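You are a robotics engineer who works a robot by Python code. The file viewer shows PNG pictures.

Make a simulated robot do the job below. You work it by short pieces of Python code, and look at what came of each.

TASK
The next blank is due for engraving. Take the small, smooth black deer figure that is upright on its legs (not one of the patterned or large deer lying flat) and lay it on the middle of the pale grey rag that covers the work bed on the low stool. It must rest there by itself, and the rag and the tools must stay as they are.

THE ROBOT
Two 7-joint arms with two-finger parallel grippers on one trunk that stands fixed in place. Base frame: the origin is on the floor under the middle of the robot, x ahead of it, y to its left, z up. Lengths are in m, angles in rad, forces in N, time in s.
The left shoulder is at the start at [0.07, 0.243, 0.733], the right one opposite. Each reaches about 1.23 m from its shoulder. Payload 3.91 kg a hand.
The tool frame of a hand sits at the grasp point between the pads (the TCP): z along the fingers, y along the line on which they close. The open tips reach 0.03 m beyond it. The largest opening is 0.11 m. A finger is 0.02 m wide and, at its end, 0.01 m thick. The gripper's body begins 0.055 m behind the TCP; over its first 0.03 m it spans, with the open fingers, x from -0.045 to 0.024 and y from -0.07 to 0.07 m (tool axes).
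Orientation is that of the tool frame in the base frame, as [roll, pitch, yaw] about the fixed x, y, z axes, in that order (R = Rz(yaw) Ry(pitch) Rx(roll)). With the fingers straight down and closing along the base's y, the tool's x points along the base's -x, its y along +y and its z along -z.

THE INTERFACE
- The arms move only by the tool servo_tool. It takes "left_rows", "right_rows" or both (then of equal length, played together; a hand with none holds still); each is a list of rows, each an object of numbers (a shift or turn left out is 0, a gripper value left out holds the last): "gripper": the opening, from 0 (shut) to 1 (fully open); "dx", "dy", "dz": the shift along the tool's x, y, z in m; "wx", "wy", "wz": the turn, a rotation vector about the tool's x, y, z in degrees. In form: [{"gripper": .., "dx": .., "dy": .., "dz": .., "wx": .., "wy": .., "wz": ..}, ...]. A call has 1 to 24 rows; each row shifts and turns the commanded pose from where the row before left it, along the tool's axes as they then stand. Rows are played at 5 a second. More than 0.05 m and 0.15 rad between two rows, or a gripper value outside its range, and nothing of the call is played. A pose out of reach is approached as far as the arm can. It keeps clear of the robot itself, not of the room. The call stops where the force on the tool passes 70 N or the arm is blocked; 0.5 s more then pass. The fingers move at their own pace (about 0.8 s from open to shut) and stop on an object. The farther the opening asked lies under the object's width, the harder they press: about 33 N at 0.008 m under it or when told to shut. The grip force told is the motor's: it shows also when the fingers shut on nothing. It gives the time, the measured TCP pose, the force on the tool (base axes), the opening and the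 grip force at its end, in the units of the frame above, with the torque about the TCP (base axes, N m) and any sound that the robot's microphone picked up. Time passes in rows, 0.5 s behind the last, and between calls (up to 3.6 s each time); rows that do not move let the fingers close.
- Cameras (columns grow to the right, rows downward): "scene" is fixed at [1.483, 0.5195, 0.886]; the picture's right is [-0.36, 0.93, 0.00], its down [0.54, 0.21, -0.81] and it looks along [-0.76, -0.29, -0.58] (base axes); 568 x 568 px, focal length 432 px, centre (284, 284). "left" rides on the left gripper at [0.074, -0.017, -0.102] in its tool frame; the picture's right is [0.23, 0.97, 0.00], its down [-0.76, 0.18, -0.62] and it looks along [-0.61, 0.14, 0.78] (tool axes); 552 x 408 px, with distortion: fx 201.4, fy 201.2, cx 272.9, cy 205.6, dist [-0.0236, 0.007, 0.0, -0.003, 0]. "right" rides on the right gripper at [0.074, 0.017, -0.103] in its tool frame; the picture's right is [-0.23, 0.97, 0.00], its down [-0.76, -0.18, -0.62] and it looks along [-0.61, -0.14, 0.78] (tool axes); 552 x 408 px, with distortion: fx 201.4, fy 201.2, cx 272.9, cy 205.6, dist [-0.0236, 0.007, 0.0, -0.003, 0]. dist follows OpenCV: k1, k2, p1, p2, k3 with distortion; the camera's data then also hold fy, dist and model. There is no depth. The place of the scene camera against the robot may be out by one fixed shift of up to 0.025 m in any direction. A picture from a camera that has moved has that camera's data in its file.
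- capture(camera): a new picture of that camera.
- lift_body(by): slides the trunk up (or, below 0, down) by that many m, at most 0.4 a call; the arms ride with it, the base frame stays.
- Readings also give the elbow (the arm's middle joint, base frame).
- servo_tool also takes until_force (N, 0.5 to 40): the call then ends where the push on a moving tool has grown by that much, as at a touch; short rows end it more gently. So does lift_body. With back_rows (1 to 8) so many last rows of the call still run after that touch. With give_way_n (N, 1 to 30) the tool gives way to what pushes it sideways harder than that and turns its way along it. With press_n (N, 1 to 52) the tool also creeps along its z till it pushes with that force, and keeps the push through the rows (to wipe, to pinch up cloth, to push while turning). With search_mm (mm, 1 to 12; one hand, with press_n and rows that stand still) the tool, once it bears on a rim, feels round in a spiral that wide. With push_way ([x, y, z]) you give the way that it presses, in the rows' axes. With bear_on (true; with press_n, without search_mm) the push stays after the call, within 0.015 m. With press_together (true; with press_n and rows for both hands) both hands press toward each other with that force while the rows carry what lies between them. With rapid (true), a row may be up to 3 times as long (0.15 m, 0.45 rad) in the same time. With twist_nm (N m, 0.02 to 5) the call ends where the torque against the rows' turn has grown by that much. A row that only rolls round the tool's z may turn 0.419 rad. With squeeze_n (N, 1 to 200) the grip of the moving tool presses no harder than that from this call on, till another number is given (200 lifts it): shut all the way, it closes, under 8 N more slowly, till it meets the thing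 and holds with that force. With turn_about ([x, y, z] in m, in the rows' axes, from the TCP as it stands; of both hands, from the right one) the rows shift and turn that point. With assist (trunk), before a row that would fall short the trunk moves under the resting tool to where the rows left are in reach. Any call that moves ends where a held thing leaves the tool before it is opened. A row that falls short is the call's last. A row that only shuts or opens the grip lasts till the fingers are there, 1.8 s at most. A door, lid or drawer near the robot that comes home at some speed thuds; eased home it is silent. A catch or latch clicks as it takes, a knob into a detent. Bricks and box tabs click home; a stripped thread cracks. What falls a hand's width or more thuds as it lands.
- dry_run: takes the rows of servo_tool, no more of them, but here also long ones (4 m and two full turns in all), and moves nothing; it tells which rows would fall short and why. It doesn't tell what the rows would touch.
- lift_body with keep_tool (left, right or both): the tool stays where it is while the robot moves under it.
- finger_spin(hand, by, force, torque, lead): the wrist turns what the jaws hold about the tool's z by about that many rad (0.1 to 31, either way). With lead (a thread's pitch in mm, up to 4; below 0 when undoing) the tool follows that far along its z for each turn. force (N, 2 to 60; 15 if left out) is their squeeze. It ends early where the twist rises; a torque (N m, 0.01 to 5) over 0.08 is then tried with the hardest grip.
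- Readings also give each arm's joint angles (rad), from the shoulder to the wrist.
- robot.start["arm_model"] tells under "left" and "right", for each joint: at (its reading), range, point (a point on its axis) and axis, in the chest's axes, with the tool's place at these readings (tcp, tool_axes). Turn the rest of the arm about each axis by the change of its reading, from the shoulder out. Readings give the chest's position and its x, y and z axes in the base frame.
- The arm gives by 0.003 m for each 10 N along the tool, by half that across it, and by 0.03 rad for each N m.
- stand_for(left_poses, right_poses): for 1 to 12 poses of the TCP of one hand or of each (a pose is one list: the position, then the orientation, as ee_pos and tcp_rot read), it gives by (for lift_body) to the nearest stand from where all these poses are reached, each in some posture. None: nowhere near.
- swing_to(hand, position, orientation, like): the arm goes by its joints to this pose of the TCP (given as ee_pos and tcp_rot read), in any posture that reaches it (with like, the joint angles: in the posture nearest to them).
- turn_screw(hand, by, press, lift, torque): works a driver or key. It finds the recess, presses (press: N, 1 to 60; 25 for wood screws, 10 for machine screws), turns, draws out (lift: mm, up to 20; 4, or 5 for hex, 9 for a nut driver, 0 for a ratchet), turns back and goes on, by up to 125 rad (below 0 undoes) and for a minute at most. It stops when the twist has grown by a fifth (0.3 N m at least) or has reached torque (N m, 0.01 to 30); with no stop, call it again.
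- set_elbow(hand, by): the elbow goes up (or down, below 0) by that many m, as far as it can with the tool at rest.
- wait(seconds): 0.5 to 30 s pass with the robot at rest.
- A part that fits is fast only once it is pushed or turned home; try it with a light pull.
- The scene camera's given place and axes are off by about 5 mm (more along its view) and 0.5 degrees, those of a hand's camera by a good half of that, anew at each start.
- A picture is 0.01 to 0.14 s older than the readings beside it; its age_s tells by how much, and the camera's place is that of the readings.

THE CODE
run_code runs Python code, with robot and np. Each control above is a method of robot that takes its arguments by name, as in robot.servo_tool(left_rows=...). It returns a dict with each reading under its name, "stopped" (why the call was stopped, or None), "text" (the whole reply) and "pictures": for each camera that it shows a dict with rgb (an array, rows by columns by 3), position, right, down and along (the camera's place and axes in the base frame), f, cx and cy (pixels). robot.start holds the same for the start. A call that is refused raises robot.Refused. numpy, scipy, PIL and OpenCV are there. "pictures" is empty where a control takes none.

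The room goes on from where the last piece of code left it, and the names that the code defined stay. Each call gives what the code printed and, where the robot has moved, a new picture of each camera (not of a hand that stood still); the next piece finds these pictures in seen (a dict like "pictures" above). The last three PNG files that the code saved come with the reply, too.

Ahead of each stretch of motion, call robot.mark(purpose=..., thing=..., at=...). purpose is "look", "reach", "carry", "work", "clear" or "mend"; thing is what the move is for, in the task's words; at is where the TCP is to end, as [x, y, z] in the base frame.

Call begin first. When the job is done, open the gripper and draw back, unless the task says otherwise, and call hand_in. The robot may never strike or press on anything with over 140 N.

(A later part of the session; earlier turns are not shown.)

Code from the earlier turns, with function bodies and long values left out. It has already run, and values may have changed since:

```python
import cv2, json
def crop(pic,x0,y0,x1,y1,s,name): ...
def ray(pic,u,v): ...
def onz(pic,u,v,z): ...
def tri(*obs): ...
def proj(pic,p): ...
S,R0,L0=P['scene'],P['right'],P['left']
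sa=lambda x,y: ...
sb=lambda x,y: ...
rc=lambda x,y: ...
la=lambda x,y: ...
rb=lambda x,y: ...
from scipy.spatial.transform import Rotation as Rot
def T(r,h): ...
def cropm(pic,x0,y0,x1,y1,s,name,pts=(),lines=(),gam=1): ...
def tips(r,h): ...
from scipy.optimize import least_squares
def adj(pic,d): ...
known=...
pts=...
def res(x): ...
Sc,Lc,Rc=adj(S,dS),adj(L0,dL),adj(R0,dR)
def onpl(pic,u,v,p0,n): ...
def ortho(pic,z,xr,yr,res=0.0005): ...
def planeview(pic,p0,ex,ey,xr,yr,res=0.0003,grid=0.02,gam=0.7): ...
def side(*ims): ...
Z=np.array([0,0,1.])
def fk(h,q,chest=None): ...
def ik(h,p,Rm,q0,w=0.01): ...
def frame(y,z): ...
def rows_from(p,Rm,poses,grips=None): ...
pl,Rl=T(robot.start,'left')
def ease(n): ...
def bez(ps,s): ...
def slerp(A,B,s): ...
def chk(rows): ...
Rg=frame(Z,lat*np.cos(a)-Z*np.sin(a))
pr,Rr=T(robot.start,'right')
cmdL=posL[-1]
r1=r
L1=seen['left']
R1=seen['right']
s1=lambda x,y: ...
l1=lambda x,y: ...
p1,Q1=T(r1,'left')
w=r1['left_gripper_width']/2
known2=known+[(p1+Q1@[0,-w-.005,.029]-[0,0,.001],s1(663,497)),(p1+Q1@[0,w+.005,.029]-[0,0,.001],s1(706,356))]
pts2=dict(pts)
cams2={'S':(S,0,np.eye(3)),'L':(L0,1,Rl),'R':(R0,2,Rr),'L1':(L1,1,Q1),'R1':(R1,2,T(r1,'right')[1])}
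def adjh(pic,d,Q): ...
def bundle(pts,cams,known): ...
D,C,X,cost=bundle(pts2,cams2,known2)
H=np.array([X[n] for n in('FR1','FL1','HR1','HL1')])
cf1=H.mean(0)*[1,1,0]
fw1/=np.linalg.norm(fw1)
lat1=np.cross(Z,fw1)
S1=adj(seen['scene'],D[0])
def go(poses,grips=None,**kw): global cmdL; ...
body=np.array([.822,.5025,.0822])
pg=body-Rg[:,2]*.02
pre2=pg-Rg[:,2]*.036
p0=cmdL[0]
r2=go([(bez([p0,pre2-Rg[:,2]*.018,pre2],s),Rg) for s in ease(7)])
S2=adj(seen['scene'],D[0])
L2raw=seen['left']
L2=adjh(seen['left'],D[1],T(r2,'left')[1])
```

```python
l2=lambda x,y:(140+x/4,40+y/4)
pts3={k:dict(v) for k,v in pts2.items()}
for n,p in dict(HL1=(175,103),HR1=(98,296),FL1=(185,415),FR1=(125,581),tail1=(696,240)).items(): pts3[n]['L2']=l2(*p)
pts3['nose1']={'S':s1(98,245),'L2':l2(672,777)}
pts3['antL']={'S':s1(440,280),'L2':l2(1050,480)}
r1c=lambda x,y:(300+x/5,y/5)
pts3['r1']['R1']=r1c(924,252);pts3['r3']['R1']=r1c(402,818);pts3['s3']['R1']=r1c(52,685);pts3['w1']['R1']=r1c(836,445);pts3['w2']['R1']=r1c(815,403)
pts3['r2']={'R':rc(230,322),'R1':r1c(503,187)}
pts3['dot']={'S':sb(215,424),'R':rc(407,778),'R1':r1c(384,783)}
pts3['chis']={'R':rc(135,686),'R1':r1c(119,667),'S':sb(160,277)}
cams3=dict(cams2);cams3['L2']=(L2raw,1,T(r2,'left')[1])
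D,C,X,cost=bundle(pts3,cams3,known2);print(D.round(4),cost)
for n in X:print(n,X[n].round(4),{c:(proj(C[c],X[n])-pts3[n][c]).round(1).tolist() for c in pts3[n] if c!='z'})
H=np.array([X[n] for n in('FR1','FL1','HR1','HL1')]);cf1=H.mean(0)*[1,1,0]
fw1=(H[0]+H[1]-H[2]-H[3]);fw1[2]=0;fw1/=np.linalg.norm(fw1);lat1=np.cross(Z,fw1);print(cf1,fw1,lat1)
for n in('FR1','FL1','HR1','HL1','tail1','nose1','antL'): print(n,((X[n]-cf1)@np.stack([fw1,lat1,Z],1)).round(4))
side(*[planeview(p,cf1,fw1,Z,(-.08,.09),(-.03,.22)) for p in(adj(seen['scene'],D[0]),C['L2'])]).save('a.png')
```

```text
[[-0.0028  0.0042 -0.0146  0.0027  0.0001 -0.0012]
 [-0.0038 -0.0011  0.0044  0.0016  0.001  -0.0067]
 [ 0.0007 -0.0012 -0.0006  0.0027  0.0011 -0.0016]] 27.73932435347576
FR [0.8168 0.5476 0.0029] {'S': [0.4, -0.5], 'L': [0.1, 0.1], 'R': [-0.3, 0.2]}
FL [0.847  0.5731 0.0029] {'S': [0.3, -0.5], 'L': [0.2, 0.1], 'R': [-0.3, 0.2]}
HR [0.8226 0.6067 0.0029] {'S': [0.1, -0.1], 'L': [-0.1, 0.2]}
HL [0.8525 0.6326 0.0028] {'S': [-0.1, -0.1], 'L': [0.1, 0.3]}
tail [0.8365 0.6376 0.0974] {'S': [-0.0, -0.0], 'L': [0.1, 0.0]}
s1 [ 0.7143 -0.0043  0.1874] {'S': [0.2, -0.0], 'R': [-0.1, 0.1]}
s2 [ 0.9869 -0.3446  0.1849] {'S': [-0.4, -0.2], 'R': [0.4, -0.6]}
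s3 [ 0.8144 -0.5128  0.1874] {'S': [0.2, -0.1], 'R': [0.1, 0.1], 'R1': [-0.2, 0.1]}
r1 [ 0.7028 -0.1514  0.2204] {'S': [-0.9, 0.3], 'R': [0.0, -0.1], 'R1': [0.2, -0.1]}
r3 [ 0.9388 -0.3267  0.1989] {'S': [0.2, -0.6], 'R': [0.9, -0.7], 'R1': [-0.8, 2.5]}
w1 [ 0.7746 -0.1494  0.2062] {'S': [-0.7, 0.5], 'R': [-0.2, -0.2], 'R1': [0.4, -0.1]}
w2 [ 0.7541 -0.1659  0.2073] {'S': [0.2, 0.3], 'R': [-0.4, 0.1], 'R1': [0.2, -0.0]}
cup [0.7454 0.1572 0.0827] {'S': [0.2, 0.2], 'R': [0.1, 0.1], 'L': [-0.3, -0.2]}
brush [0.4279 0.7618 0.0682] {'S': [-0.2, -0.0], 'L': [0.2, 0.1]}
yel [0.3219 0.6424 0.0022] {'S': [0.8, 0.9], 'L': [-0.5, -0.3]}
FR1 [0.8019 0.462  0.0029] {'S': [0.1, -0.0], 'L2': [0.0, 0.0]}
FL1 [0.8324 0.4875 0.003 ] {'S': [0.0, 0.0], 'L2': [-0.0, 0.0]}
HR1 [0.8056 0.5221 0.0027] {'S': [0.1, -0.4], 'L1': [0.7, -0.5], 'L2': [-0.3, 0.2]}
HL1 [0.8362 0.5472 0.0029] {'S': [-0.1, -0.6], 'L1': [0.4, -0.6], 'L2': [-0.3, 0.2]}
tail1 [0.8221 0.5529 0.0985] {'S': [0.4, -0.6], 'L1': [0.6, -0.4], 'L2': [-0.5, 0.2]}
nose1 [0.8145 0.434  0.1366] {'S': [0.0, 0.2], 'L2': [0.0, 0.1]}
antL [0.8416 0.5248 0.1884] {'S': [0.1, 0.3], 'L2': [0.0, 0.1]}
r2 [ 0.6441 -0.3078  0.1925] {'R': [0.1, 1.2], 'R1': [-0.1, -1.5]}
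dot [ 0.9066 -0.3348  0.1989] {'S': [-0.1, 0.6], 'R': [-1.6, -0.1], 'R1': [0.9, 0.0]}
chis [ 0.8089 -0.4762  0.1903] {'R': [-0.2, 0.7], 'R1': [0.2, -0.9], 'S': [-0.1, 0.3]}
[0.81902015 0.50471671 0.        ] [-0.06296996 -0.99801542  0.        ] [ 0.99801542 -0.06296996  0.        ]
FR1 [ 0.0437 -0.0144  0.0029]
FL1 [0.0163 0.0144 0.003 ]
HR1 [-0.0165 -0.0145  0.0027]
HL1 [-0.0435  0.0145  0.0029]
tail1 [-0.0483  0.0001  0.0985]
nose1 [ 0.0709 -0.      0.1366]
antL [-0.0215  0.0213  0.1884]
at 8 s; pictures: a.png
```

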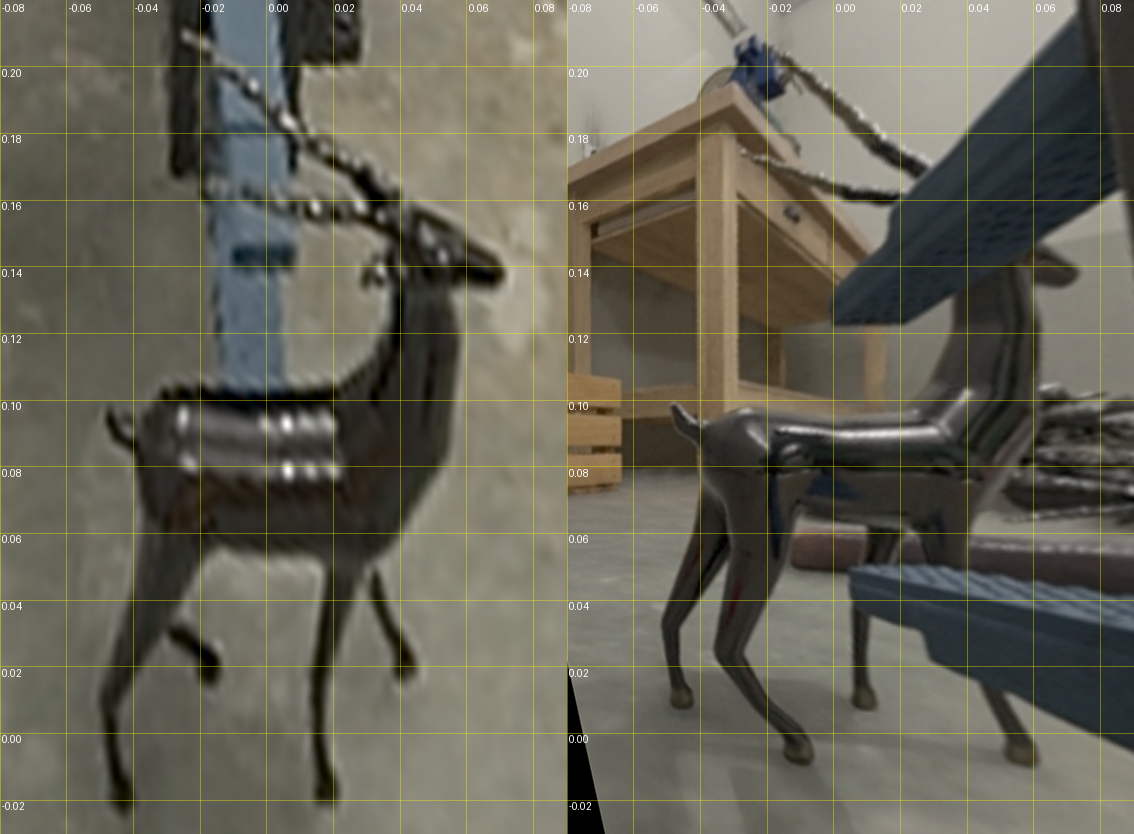

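```python
body=cf1+fw1*.0015+Z*.0792;pg=body-Rg[:,2]*.0195
robot.mark(purpose='reach',thing='small smooth black deer figure',at=[float(v) for v in pg])
p0=cmdL[0]
r3=go([(p0+(pg-p0)*s,Rg) for s in ease(5)])
if r3['stopped'] is None and np.linalg.norm(r3['left_wrist_force'])<3:
    r3=go([(pg,Rg)]*5,[.42,.3,0,0,0],squeeze_n=30)
```

```text
time: 8.9
left_ee_pos: [0.7986, 0.5048, 0.083]
left_tcp_rot: [1.708, -0.001, 1.49]
left_wrist_force: [-0.3, 0.1, 0.1]
left_torque: [0.01, 0.03, 0.0]
left_gripper_width: 0.061
left_gripper_force: 0.1
left_joint angles: [0.485, 0.927, -1.192, 1.319, -1.431, -0.611, 1.058]
left_elbow: [0.245, 0.6544, 0.4269]
left joints allow a turn about the tool's z of: [4.014, -1.92] 
stopped: None
aim [0.7997 0.5047 0.0819] err [-0.0011  0.0001  0.0011] [-0.0024 -0.0032  0.0014]
time: 10.5
left_ee_pos: [0.7994, 0.5041, 0.0834]
left_tcp_rot: [1.711, -0.006, 1.49]
left_wrist_force: [-1.2, -1.0, 2.0]
left_mean force: [-0.41, -0.25, 0.68]
left_torque: [0.17, 0.11, 0.02]
left_gripper_width: 0.036
left_gripper_force: 32.5
left_joint angles: [0.485, 0.929, -1.19, 1.319, -1.429, -0.609, 1.052]
left_elbow: [0.2438, 0.6577, 0.4276]
left joints allow a turn about the tool's z of: [4.014, -1.92] 
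stopped: None
aim [0.7997 0.5047 0.0819] err [-0.0003 -0.0006  0.0015] [ 0.0006 -0.0025  0.0064]
at 11 s; pictures: scene, left
```

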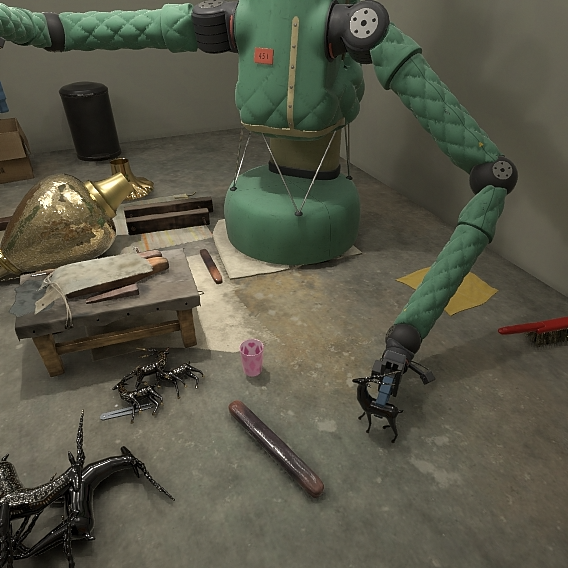

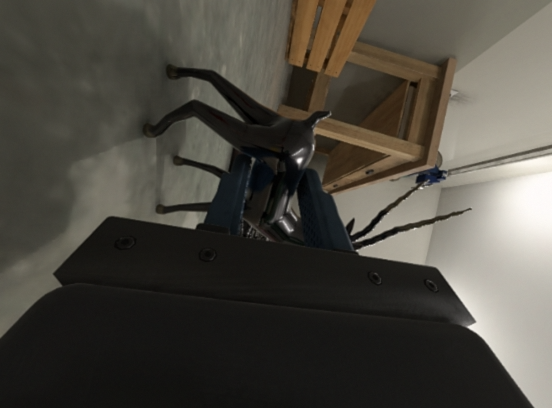

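```python
S3=adj(seen['scene'],D[0]);L3=adjh(seen['left'],D[1],T(r3,'left')[1])
dn=('FR1','FL1','HR1','HL1','tail1','nose1','antL')
cropm(S3,340,340,450,450,8,'a.png',[X[n] for n in dn],gam=.7)
cropm(L3,130,40,490,270,4,'b.png',[X[n] for n in dn],gam=.6)
# rag height by plane sweep over three views
def samp(pic,Q):
    Q=Q-pic['position'];a=Q@pic['right']/(Q@pic['along']);b=Q@pic['down']/(Q@pic['along'])
    if 'dist' in pic:
        k1,k2,p1,p2,k3=pic['dist'];r2=a*a+b*b;f=1+k1*r2+k2*r2*r2
        a,b=a*f+2*p1*a*b+p2*(r2+2*a*a),b*f+p1*(r2+2*b*b)+2*p2*a*b
    u=pic['cx']+pic['f']*a-.5;v=pic['cy']+pic.get('fy',pic['f'])*b-.5
    return cv2.remap(np.log(pic['rgb'].astype('f').mean(2)+5),u.astype('f'),v.astype('f'),cv2.INTER_CUBIC)
eu=np.array([.73,-.683,0]);eu/=np.linalg.norm(eu);ev=np.cross(Z,eu);rc0=np.array([.755,-.28,0])
us=np.arange(-.16,.2,.001);vs=np.arange(-.11,.11,.001);U,V=np.meshgrid(us,vs,indexing='ij')
zs=np.arange(.195,.245,.001);sc=[]
G=lambda a,s:cv2.GaussianBlur(a,(0,0),s)
for z in zs:
    Q=rc0+U[...,None]*eu+V[...,None]*ev+Z*z
    I=[samp(p,Q) for p in(S3,C['R'],C['R1'])];I=[np.clip(G(i,1.8)-G(i,6),-.05,.05) for i in I]
    n=lambda a,b:G(a*b,10)/np.sqrt(G(a*a,10)*G(b*b,10))
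    sc.append((n(I[0],I[1])+n(I[1],I[2])+n(I[0],I[2]))/3)
sc=np.array(sc);hz=zs[sc.argmax(0)];cf_=sc.max(0)
print('v   ',vs[40:181:20].round(2))
for i in range(40,321,20): print('%.2f'%us[i],' '.join('%.3f(%.1f)'%(hz[i,j],cf_[i,j]) for j in range(40,181,20)))
side(*[planeview(p,rc0+Z*.224,-ev,eu,(-.13,.13),(-.18,.22),res=.0005,grid=.05,gam=1) for p in(S3,C['R'],C['R1'])]).save('c.png')
```

```text
v    [-0.07 -0.05 -0.03 -0.01  0.01  0.03  0.05  0.07]
-0.12 0.233(0.0) 0.219(0.3) 0.220(0.7) 0.220(0.7) 0.221(0.7) 0.223(0.6) 0.220(0.7) 0.220(0.6)
-0.10 0.227(0.1) 0.219(0.3) 0.221(0.7) 0.223(0.8) 0.223(0.9) 0.223(0.9) 0.221(0.8) 0.220(0.7)
-0.08 0.227(0.3) 0.222(0.4) 0.223(0.7) 0.223(0.9) 0.223(0.9) 0.223(0.9) 0.222(0.8) 0.221(0.6)
-0.06 0.222(0.3) 0.224(0.5) 0.223(0.8) 0.224(0.9) 0.224(1.0) 0.224(0.9) 0.222(0.8) 0.220(0.5)
-0.04 0.218(0.3) 0.222(0.6) 0.223(0.9) 0.224(0.9) 0.224(1.0) 0.224(0.9) 0.222(0.8) 0.221(0.6)
-0.02 0.211(0.3) 0.222(0.6) 0.223(0.9) 0.224(0.9) 0.224(0.9) 0.224(0.9) 0.222(0.8) 0.221(0.7)
0.00 0.216(0.5) 0.221(0.5) 0.224(0.8) 0.224(0.9) 0.224(0.9) 0.224(0.7) 0.221(0.8) 0.221(0.8)
0.02 0.217(0.6) 0.222(0.5) 0.224(0.7) 0.224(0.7) 0.224(0.7) 0.224(0.7) 0.221(0.8) 0.221(0.8)
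0.04 0.219(0.6) 0.224(0.6) 0.225(0.8) 0.224(0.8) 0.224(0.8) 0.224(0.8) 0.221(0.8) 0.221(0.8)
0.06 0.220(0.6) 0.224(0.6) 0.225(0.8) 0.226(0.8) 0.225(0.8) 0.225(0.8) 0.221(0.8) 0.220(0.7)
0.08 0.222(0.6) 0.223(0.6) 0.226(0.8) 0.226(0.8) 0.225(0.8) 0.225(0.7) 0.220(0.7) 0.219(0.7)
0.10 0.222(0.4) 0.221(0.6) 0.223(0.7) 0.223(0.7) 0.223(0.5) 0.222(0.3) 0.224(0.3) 0.218(0.4)
0.12 0.239(0.2) 0.239(0.2) 0.217(0.4) 0.220(0.4) 0.222(0.2) 0.224(0.1) 0.226(0.2) 0.212(0.5)
0.14 0.202(0.1) 0.201(0.3) 0.200(0.3) 0.216(0.3) 0.198(0.3) 0.229(0.2) 0.195(0.2) 0.211(0.4)
0.16 0.195(0.4) 0.197(0.5) 0.195(0.4) 0.195(0.3) 0.197(0.3) 0.196(0.1) 0.213(0.2) 0.211(0.3)
at 11 s; pictures: a.png, b.png, c.png
```

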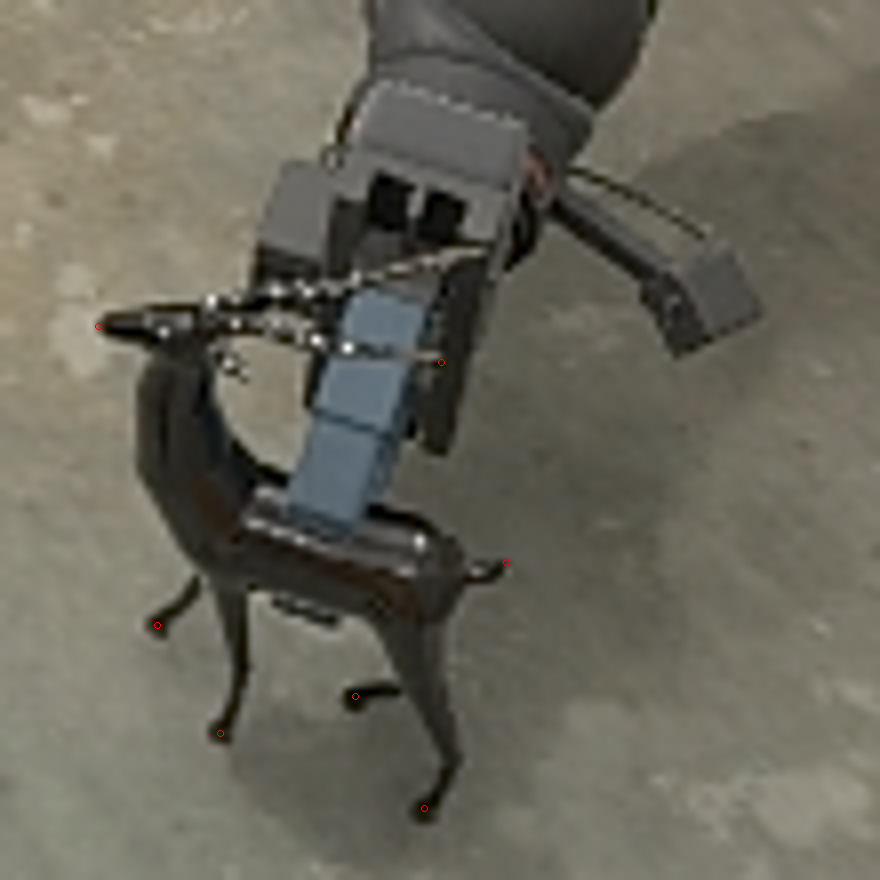

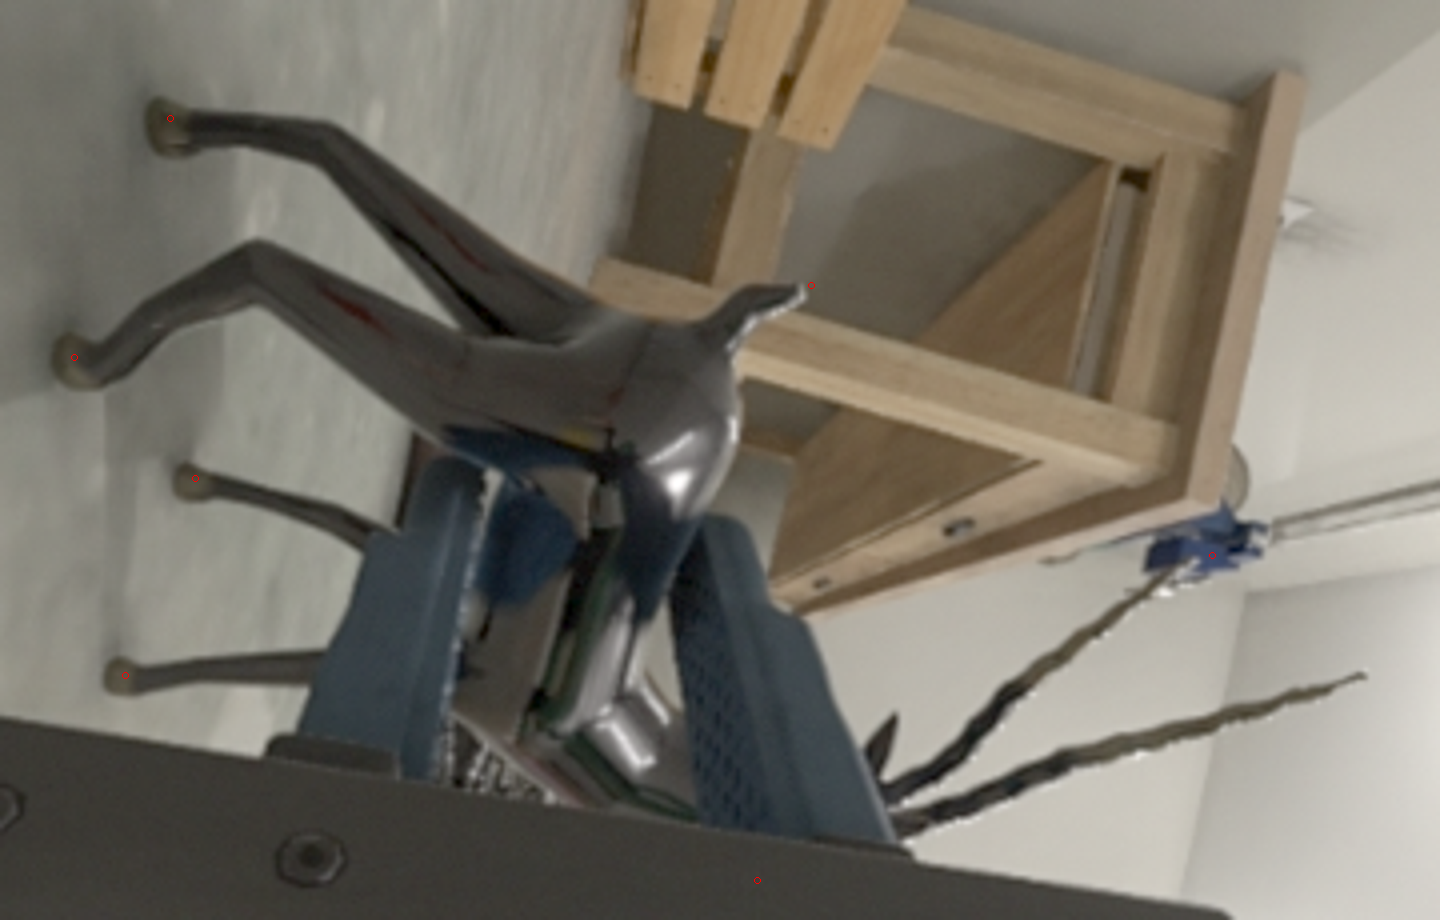

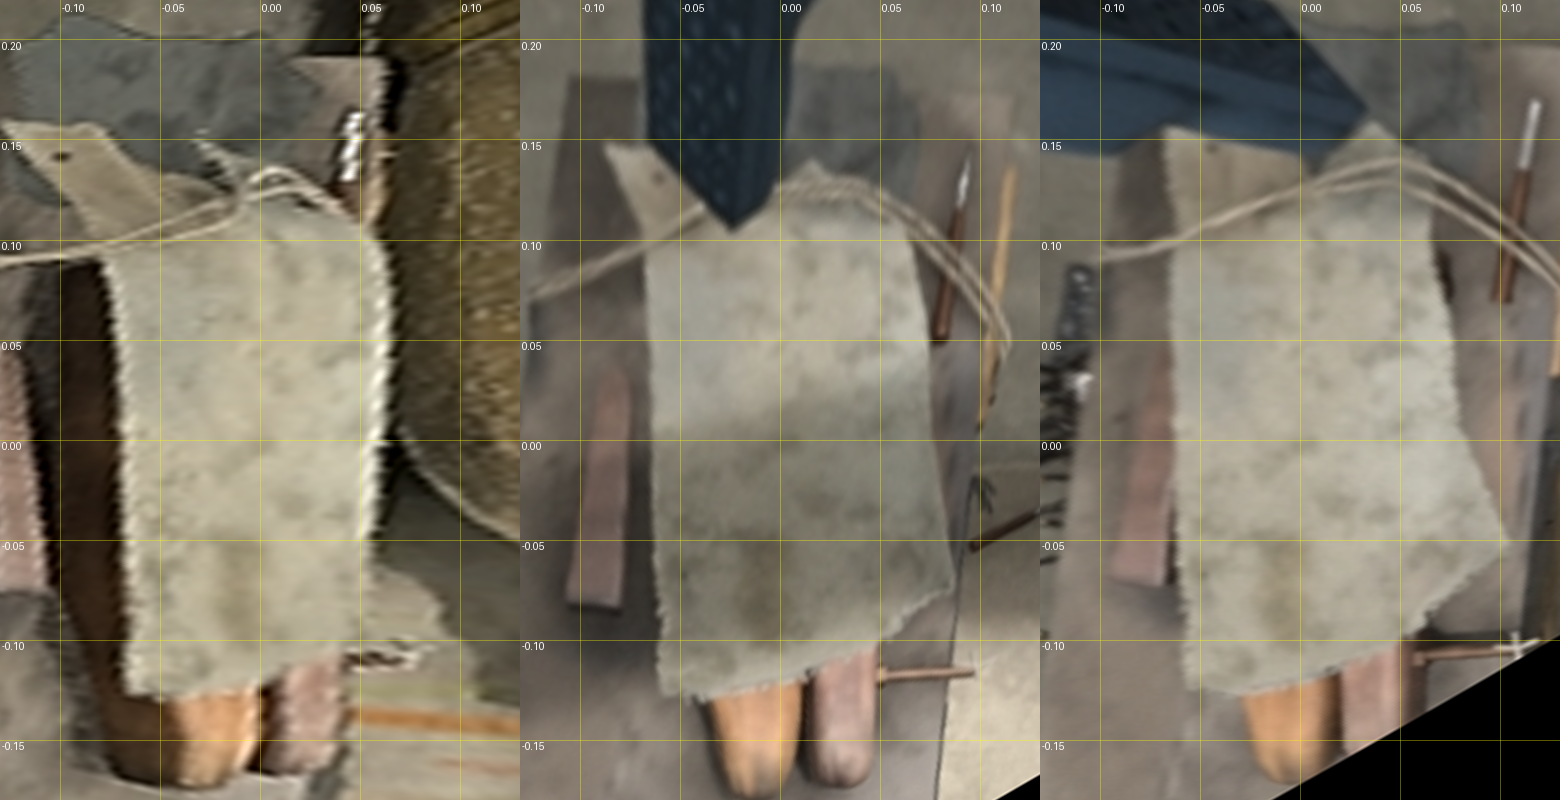

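```python
p3,Q3=T(r3,'left');Rd=np.stack([fw1,lat1,Z],1)
Rd_t=Q3.T@Rd;od_t=Q3.T@(cf1-p3)          # deer frame in the tool
tl_=np.radians(1.3);up=eu*np.cos(tl_)+Z*np.sin(tl_);Rd2=np.stack([-ev,np.cross(up,-ev),up],1)
Rp=Rd2@Rd_t.T
mid=np.array([.011,0,.091]);pp=rc0+Z*(.224+.0195)-Rp@(od_t+Rd_t@mid)
hover=pp+Z*.022;lift=pg+Z*.06
def trap(n,k):
    v=np.minimum(1,np.minimum((np.arange(n)+.6)/k,(n-np.arange(n)-.4)/k));return np.cumsum(v)/v.sum()
def along(ctrl,fr):
    t=np.linspace(0,1,400);ps=np.array([bez(ctrl,s) for s in t]);L=np.r_[0,np.cumsum(np.linalg.norm(np.diff(ps,axis=0),axis=1))]
    return [bez(ctrl,np.interp(f*L[-1],L,t)) for f in fr]
fr=trap(24,4);ps=along([lift,lift+[0,-.08,.2],hover+[0,.12,.16],hover],fr)
A=[(pg+(lift-pg)*s,Rg) for s in ease(4)]
B=[(p,slerp(Rg,Rp,s)) for p,s in zip(ps,np.r_[ease(22),1,1])]
print(pp,chk(rows_from(lift,Rg,B)),Rd2.round(2))
dp=np.array([(X[n]-cf1)@Rd for n in dn])
print([(round(p[1],2),round(min((p+Q@(od_t+Rd_t@d))[2] for d in dp),3)) for p,Q in B[::2]])
t=robot.dry_run(left_rows=rows_from(pg,Rg,B))['text'];print(t)
if 'every row' in t:
    robot.mark(purpose='carry',thing='small smooth black deer figure',at=[float(v) for v in pp])
    r4=go(A)
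    if r4['stopped'] is None and r4['left_gripper_width']>.03:
        r5=go(B)
```

```text
[ 0.75537868 -0.2678252   0.26286493] (np.float64(0.04274934462995568), np.float64(0.1134396247716002)) [[-0.68  0.02  0.73]
 [-0.73 -0.02 -0.68]
 [ 0.   -1.    0.02]]
[(np.float64(0.5), np.float64(0.067)), (np.float64(0.48), np.float64(0.103)), (np.float64(0.42), np.float64(0.154)), (np.float64(0.34), np.float64(0.194)), (np.float64(0.27), np.float64(0.227)), (np.float64(0.18), np.float64(0.255)), (np.float64(0.1), np.float64(0.28)), (np.float64(0.01), np.float64(0.299)), (np.float64(-0.07), np.float64(0.31)), (np.float64(-0.15), np.float64(0.307)), (np.float64(-0.23), np.float64(0.282)), (np.float64(-0.26), np.float64(0.251))]
every row is in reach
time: 11.7
left_ee_pos: [0.7995, 0.5034, 0.146]
left_tcp_rot: [1.712, 0.001, 1.489]
left_wrist_force: [1.0, -0.5, -3.4]
left_torque: [0.05, 0.1, -0.03]
left_gripper_width: 0.036
left_gripper_force: 32.8
left_joint angles: [0.499, 1.014, -1.168, 1.468, -1.278, -0.581, 0.915]
left_elbow: [0.2333, 0.6845, 0.4614]
left joints allow a turn about the tool's z of: [4.014, -2.094] 
stopped: None
aim [0.7997 0.5047 0.1419] err [-0.0002 -0.0013  0.0041] [ 0.0016 -0.0044 -0.0004]
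time: 17.1
left_ee_pos: [0.755, -0.2688, 0.2838]
left_tcp_rot: [-3.026, 0.014, 0.813]
left_wrist_force: [0.3, -0.2, -4.0]
left_torque: [0.02, -0.02, 0.0]
left_gripper_width: 0.0359
left_gripper_force: 32.4
left_joint angles: [1.326, -0.058, -1.724, 1.18, 1.456, -1.436, -1.065]
left_elbow: [0.59, 0.1769, 0.5968]
left joints allow a turn about the tool's z of: [1.92, -4.363] 
stopped: None
aim [ 0.7554 -0.2678  0.2849] err [-0.0004 -0.001  -0.0011] [-0.0018  0.0035 -0.0012]
at 17 s; pictures: scene, left
```

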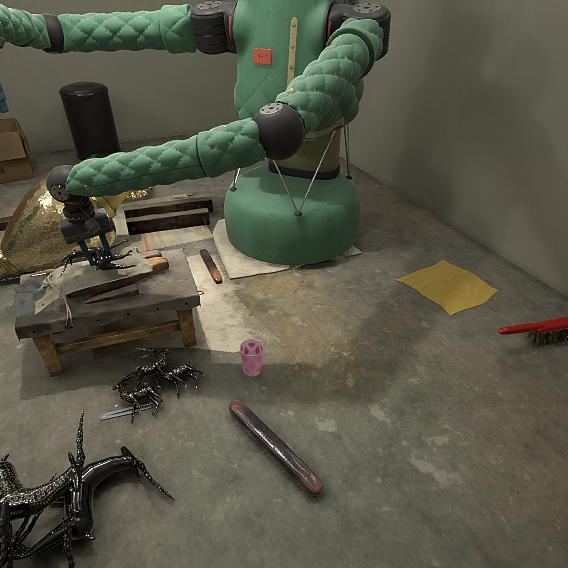

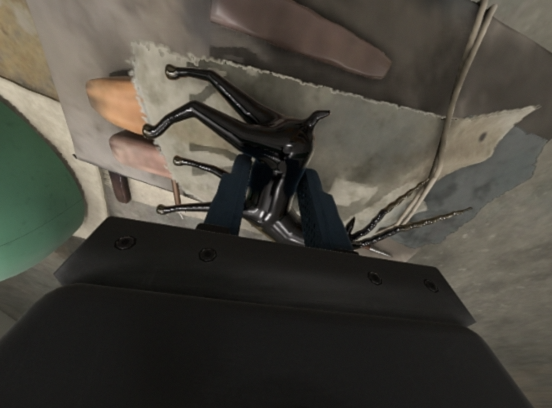

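```python
p5,Q5=T(r5,'left');L5=adjh(seen['left'],D[1],Q5);S5=adj(seen['scene'],D[0])
rr=robot.capture(camera='right');R5=adjh(rr['pictures']['right'],D[2],T(r5,'right')[1])
now=[p5+Q5@(od_t+Rd_t@d) for d in dp];land=[np.r_[q[:2],.223] for q in now]
edge=[X['r1'],X['r3'],X['w1'],X['w2']]
cropm(L5,80,0,552,270,3,'a.png',land+edge,gam=.8)
cropm(S5,20,200,190,320,7,'b.png',land+now)
cropm(R5,300,0,520,170,5,'c.png',land+edge)
```

```text
at 17 s; pictures: a.png, b.png, c.png
```

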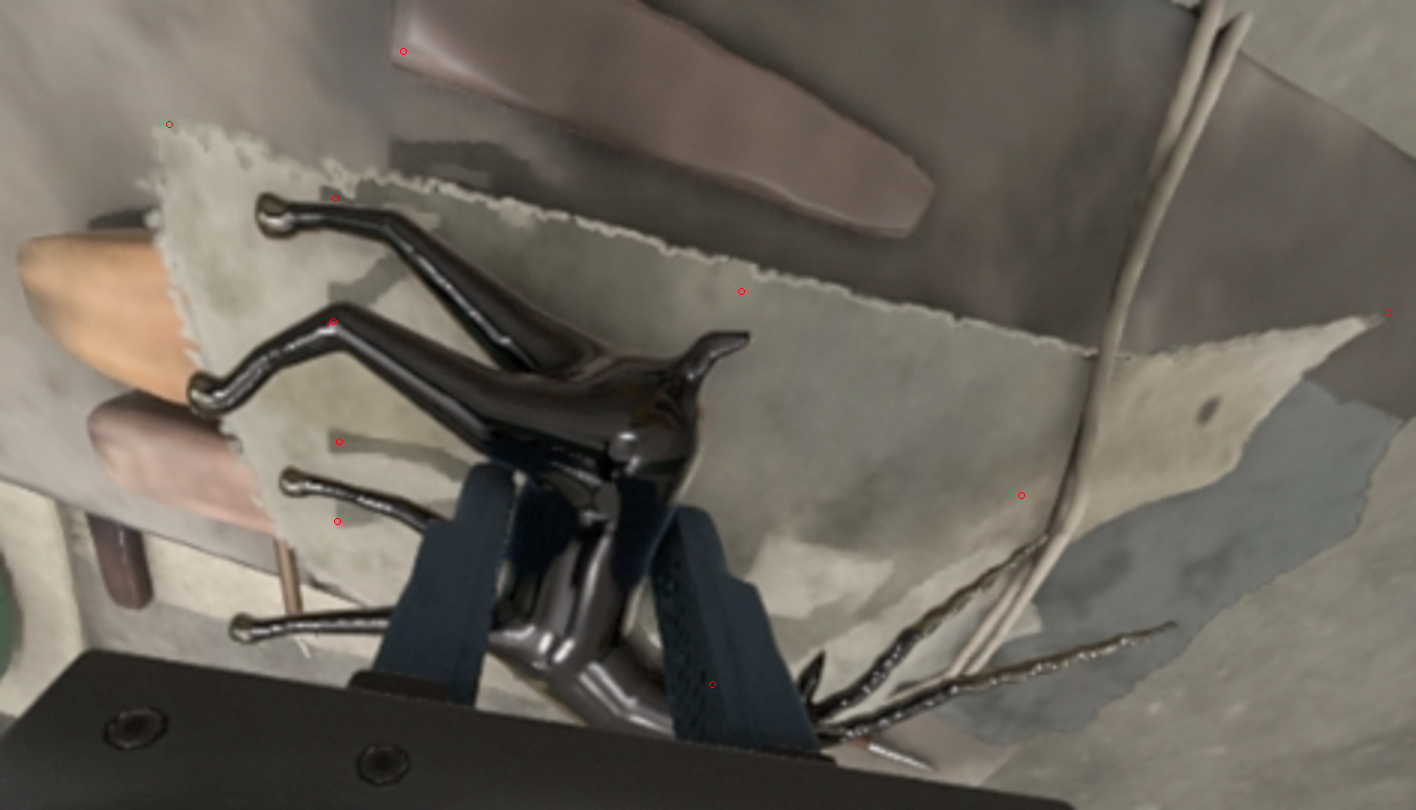

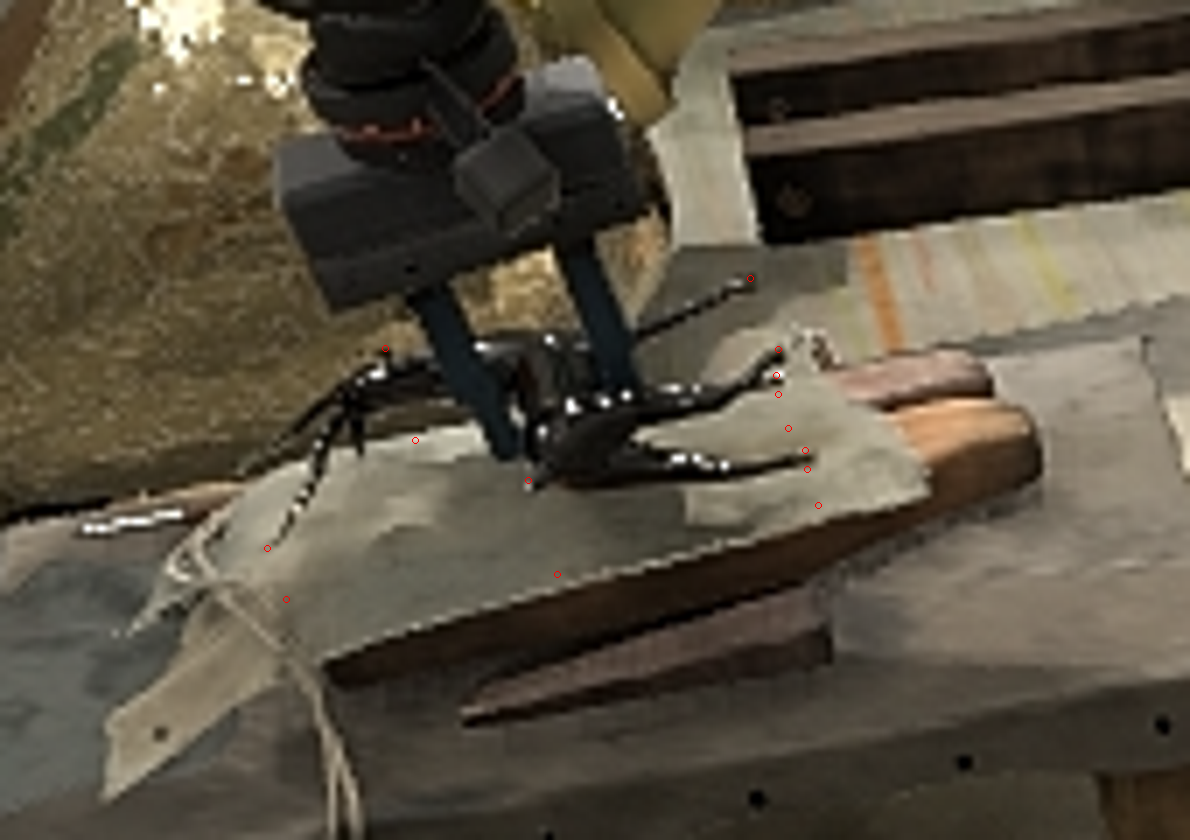

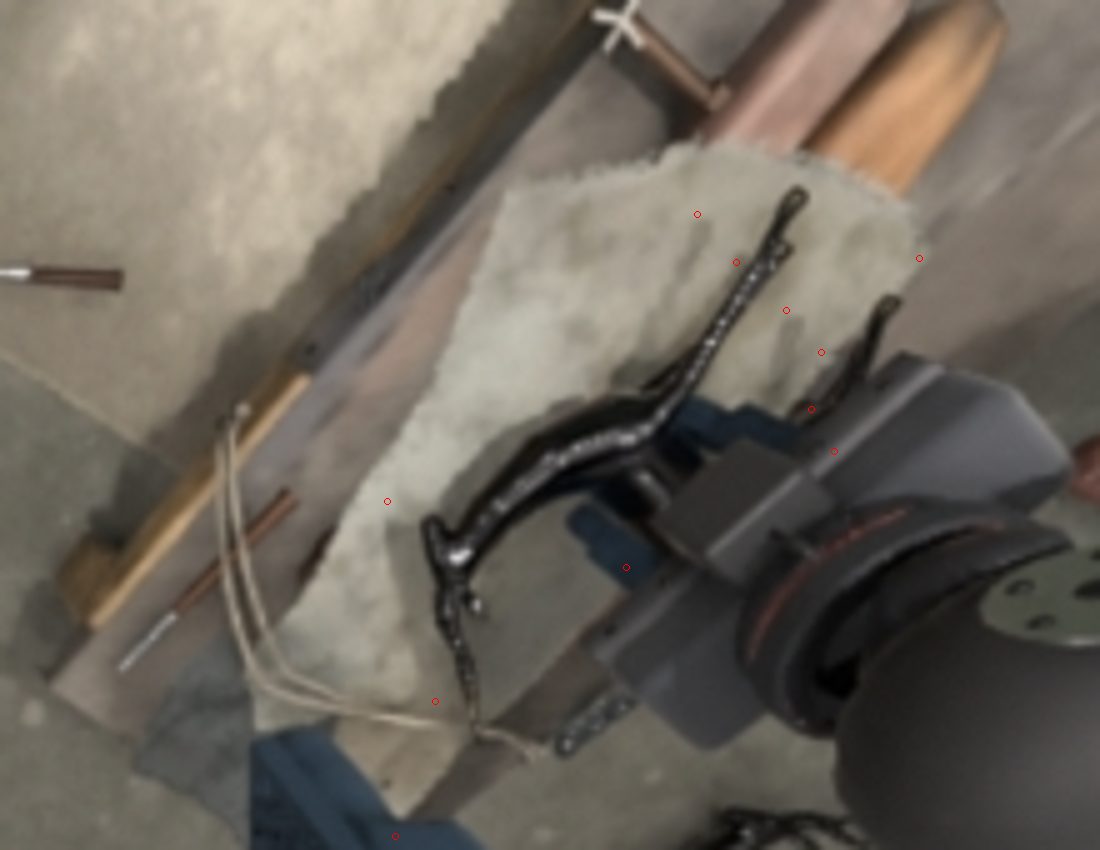

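```python
robot.mark(purpose='carry',thing='small smooth black deer figure',at=[float(v) for v in pp-ev*.002])
dz=np.cumsum([.003,.004,.004,.003,.002]+[.0012]*11)
h0=cmdL[0]
r6=go([(h0-Z*d-ev*.002*min(1,d/.011),Rp) for d in dz],until_force=4)
```

```text
time: 19.7
left_ee_pos: [0.7511, -0.2699, 0.2653]
left_tcp_rot: [-3.026, 0.014, 0.813]
left_wrist_force: [-0.3, -0.3, -3.0]
left_torque: [0.05, -0.02, 0.0]
left_gripper_width: 0.0357
left_gripper_force: 32.2
left_joint angles: [1.304, -0.065, -1.73, 1.161, 1.44, -1.424, -1.072]
left_elbow: [0.5885, 0.1696, 0.5876]
left joints allow a turn about the tool's z of: [1.92, -4.189]
stopped in row 10 (left hand): the force on the tool changed by as much as was asked; the commanded pose now lies on the row's line, as far along as the tool got 
stopped: stopped in row 10 (left hand): the force on the tool changed by as much as was asked; the commanded pose now lies on the row's line, as far along as the tool got
aim [ 0.754  -0.2693  0.2557] err [-0.0029 -0.0006  0.0096] [-0.0018  0.0035 -0.0012]
at 20 s; pictures: scene, left
```

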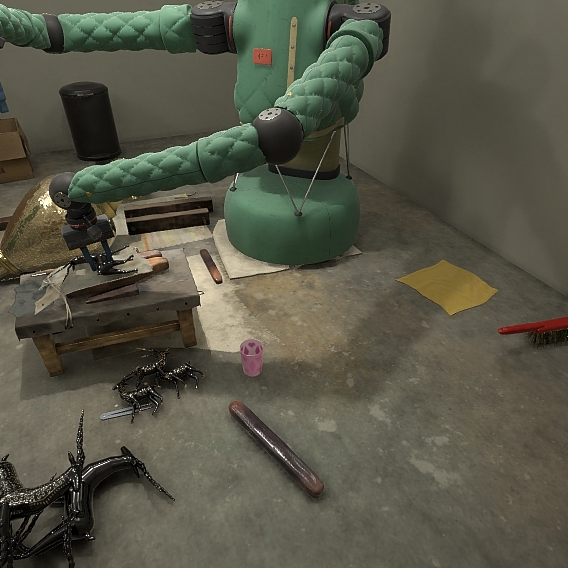

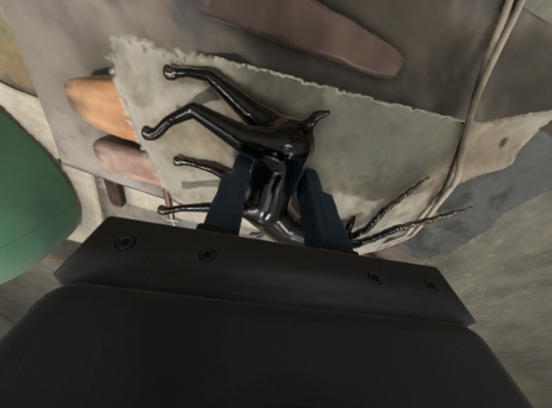

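```python
p6,Q6=T(r6,'left');L6=adjh(seen['left'],D[1],Q6);S6=adj(seen['scene'],D[0])
rr=robot.capture(camera='right');R6=adjh(rr['pictures']['right'],D[2],T(r6,'right')[1])
now=[p6+Q6@(od_t+Rd_t@d) for d in dp];land=[np.r_[q[:2],.223] for q in now]
print(dict(zip(dn,[q.round(4).tolist() for q in now])),min(q[2] for q in tips(r6,'left')),rr['text'])
cropm(L6,80,0,552,270,3,'a.png',land+edge,gam=.8)
cropm(S6,20,200,190,320,7,'b.png')
cropm(R6,340,10,520,170,6,'c.png')
# close-range stereo of the rag from the two left views and the right one
for u,v in((.04,.03),(.06,.02),(.07,.04),(.03,.04),(-.1,.02),(-.105,.045)):
    best=[]
    for z in np.arange(.212,.234,.0005):
        U,V=np.meshgrid(np.arange(-.014,.014,.0005)+u,np.arange(-.012,.012,.0005)+v,indexing='ij');Q=rc0+U[...,None]*eu+V[...,None]*ev+Z*z
        I=[samp(p,Q) for p in(L6,C['R1'],S3)];I=[(G(i,4)-G(i,12)).ravel() for i in I];c=np.corrcoef(I)
        best.append((round((c[0,1]+c[0,2])/2,2),round(z,4)))
    print(u,v,max(best))
```

```text
{'FR1': [0.6638, -0.2456, 0.2581], 'FL1': [0.6832, -0.2261, 0.2293], 'HR1': [0.7048, -0.2015, 0.2583], 'HL1': [0.724, -0.1823, 0.2295], 'tail1': [0.7968, -0.2438, 0.2462], 'nose1': [0.7433, -0.3569, 0.2469], 'antL': [0.8446, -0.3251, 0.2272]} 0.2321513504506138 taken
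0.04 0.03 (np.float64(0.78), np.float64(0.2235))
0.06 0.02 (np.float64(0.63), np.float64(0.2245))
0.07 0.04 (np.float64(0.8), np.float64(0.2245))
0.03 0.04 (np.float64(0.74), np.float64(0.2235))
-0.1 0.02 (np.float64(0.27), np.float64(0.227))
-0.105 0.045 (np.float64(0.32), np.float64(0.2225))
at 20 s; pictures: a.png, b.png, c.png
```

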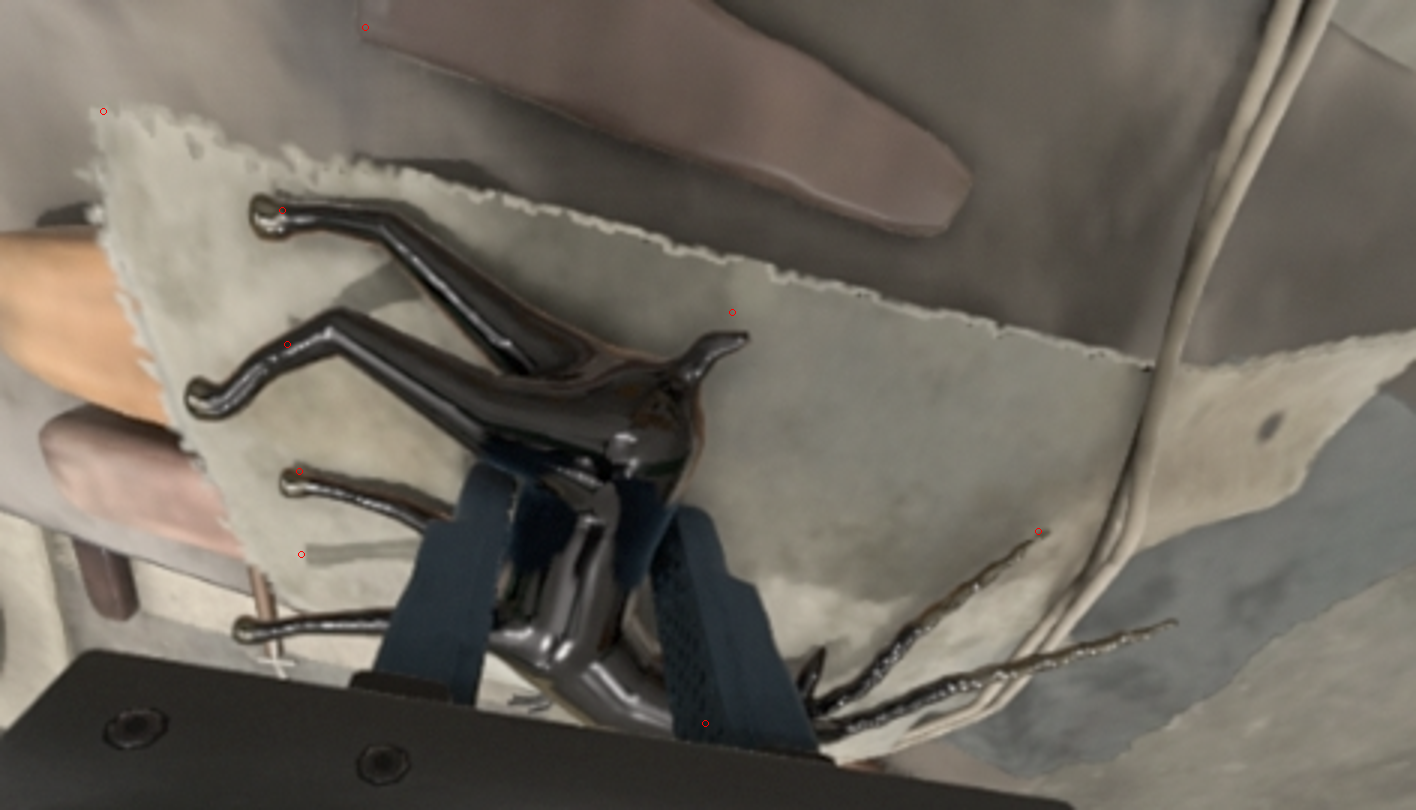

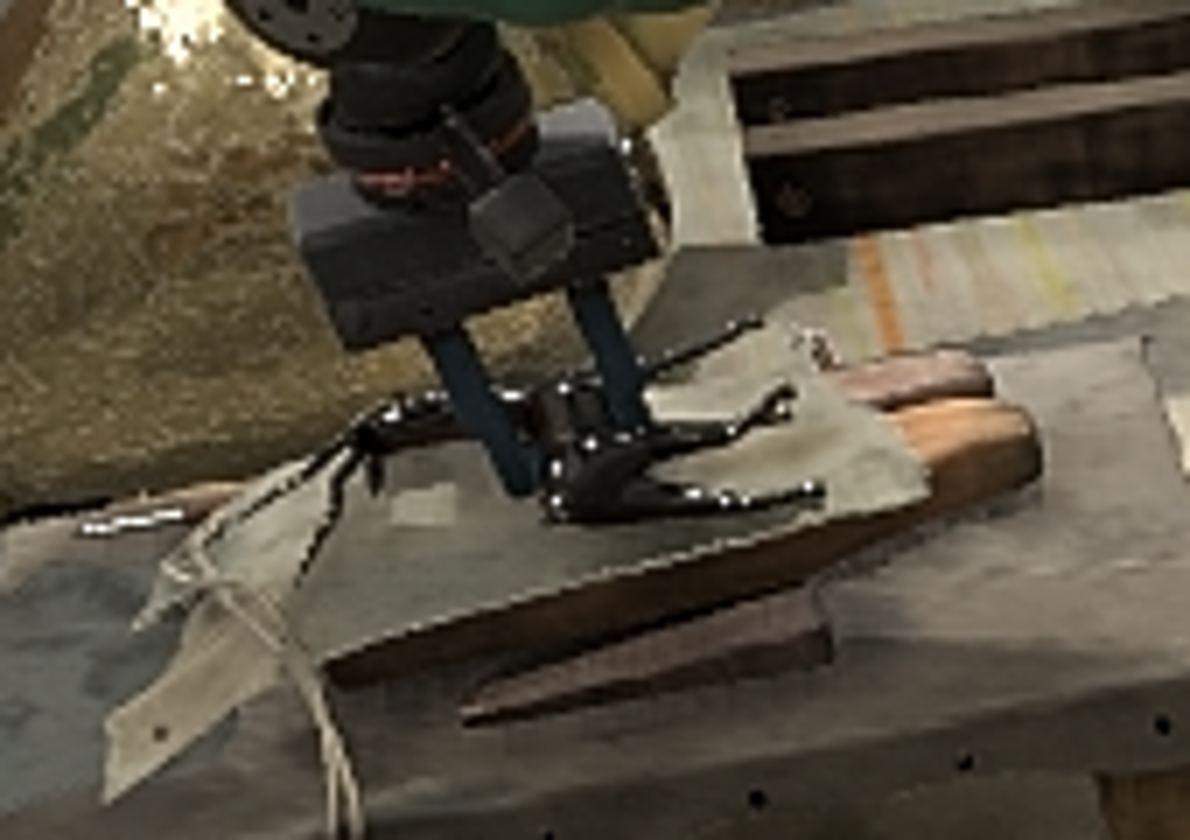

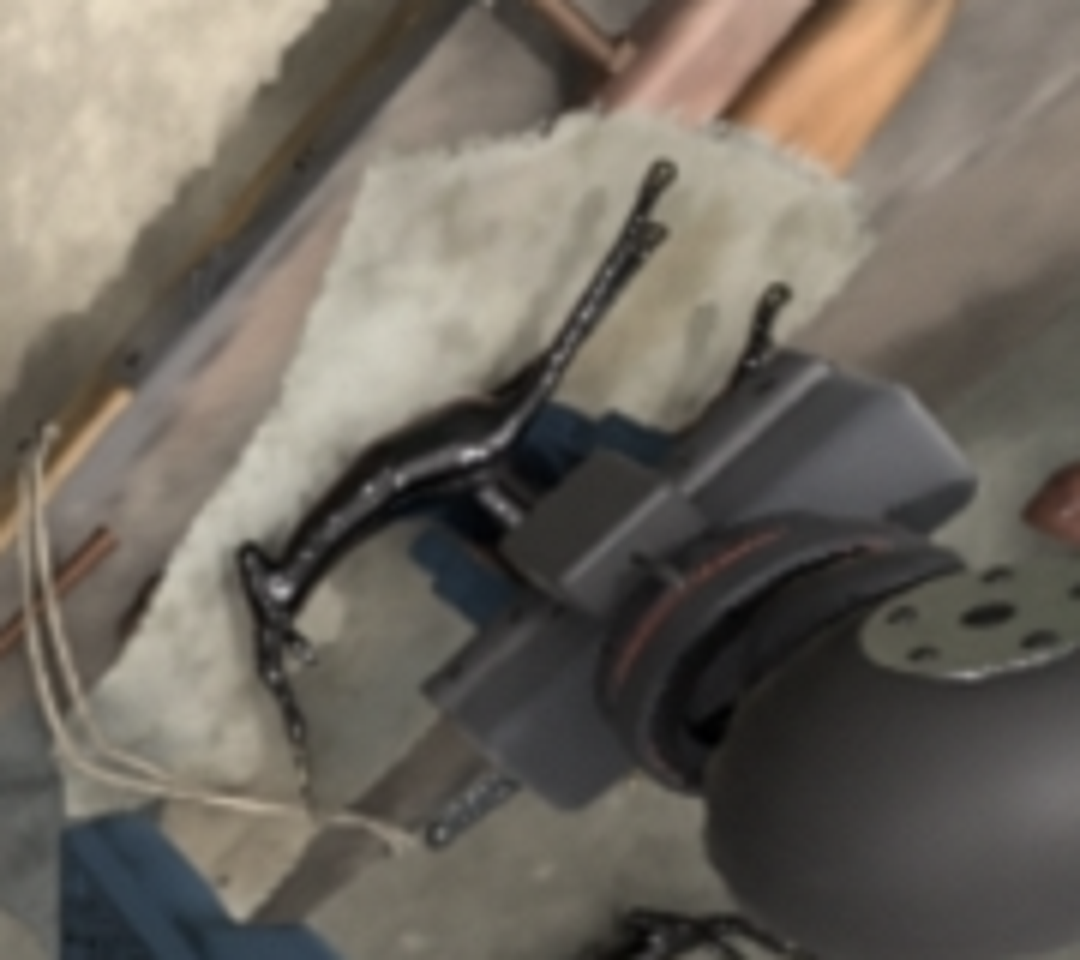

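```python
cmdL=(p6.copy(),Rp)
r7=go([(p6-Z*d,Rp) for d in(.0008,.0016,.0016,.0016)])
```

```text
time: 20.5
left_ee_pos: [0.7517, -0.2711, 0.2654]
left_tcp_rot: [-3.026, 0.014, 0.813]
left_wrist_force: [0.3, -0.1, -1.0]
left_mean force: [-0.15, -0.16, -1.42]
left_torque: [0.07, -0.07, 0.0]
left_gripper_width: 0.0357
left_gripper_force: 32.0
left_joint angles: [1.304, -0.066, -1.73, 1.161, 1.438, -1.424, -1.07]
left_elbow: [0.5858, 0.1691, 0.5896]
left joints allow a turn about the tool's z of: [1.92, -4.189] 
stopped: None
aim [ 0.7511 -0.2699  0.2637] err [ 0.0006 -0.0012  0.0017] [-0.0018  0.0035 -0.0012]
at 21 s; pictures: scene
```

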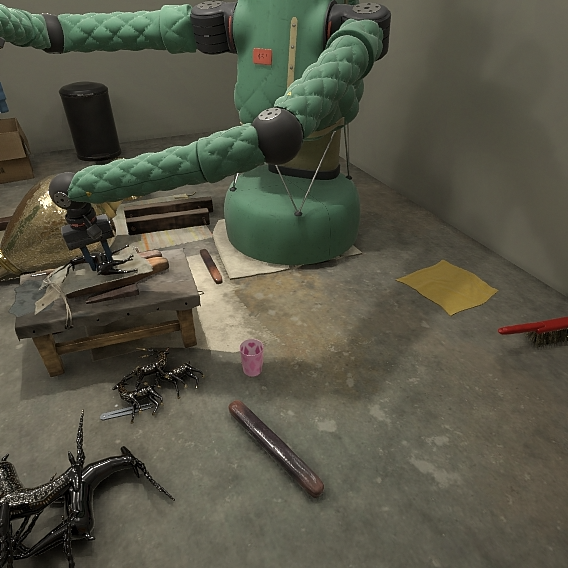

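```python
p0=cmdL[0];top=p0-Rp[:,2]*.16
robot.mark(purpose='clear',thing='small smooth black deer figure',at=[float(v) for v in top])
ss=ease(9)
r8=go([(p0,Rp)]*4+[(p0+(top-p0)*s,Rp) for s in ss],[.36,.43,.5,.5]+[.5,.5,.5,.5,.6,.75,.9,1,1])
```

```text
time: 24.4
left_ee_pos: [0.7661, -0.2808, 0.4246]
left_tcp_rot: [-3.024, 0.011, 0.813]
left_wrist_force: [0.8, -0.7, -0.4]
left_torque: [0.02, 0.01, 0.0]
left_gripper_width: 0.1096
left_gripper_force: 0.1
left_joint angles: [1.456, -0.056, -1.623, 1.225, 1.539, -1.576, -1.044]
left_elbow: [0.6035, 0.174, 0.6673]
left joints allow a turn about the tool's z of: [1.92, -4.014] 
stopped: None
aim [ 0.7666 -0.2808  0.4226] err [-0.0005 -0.      0.002 ] [ 0.0002  0.0065 -0.0015]
at 24 s; pictures: scene, left
```

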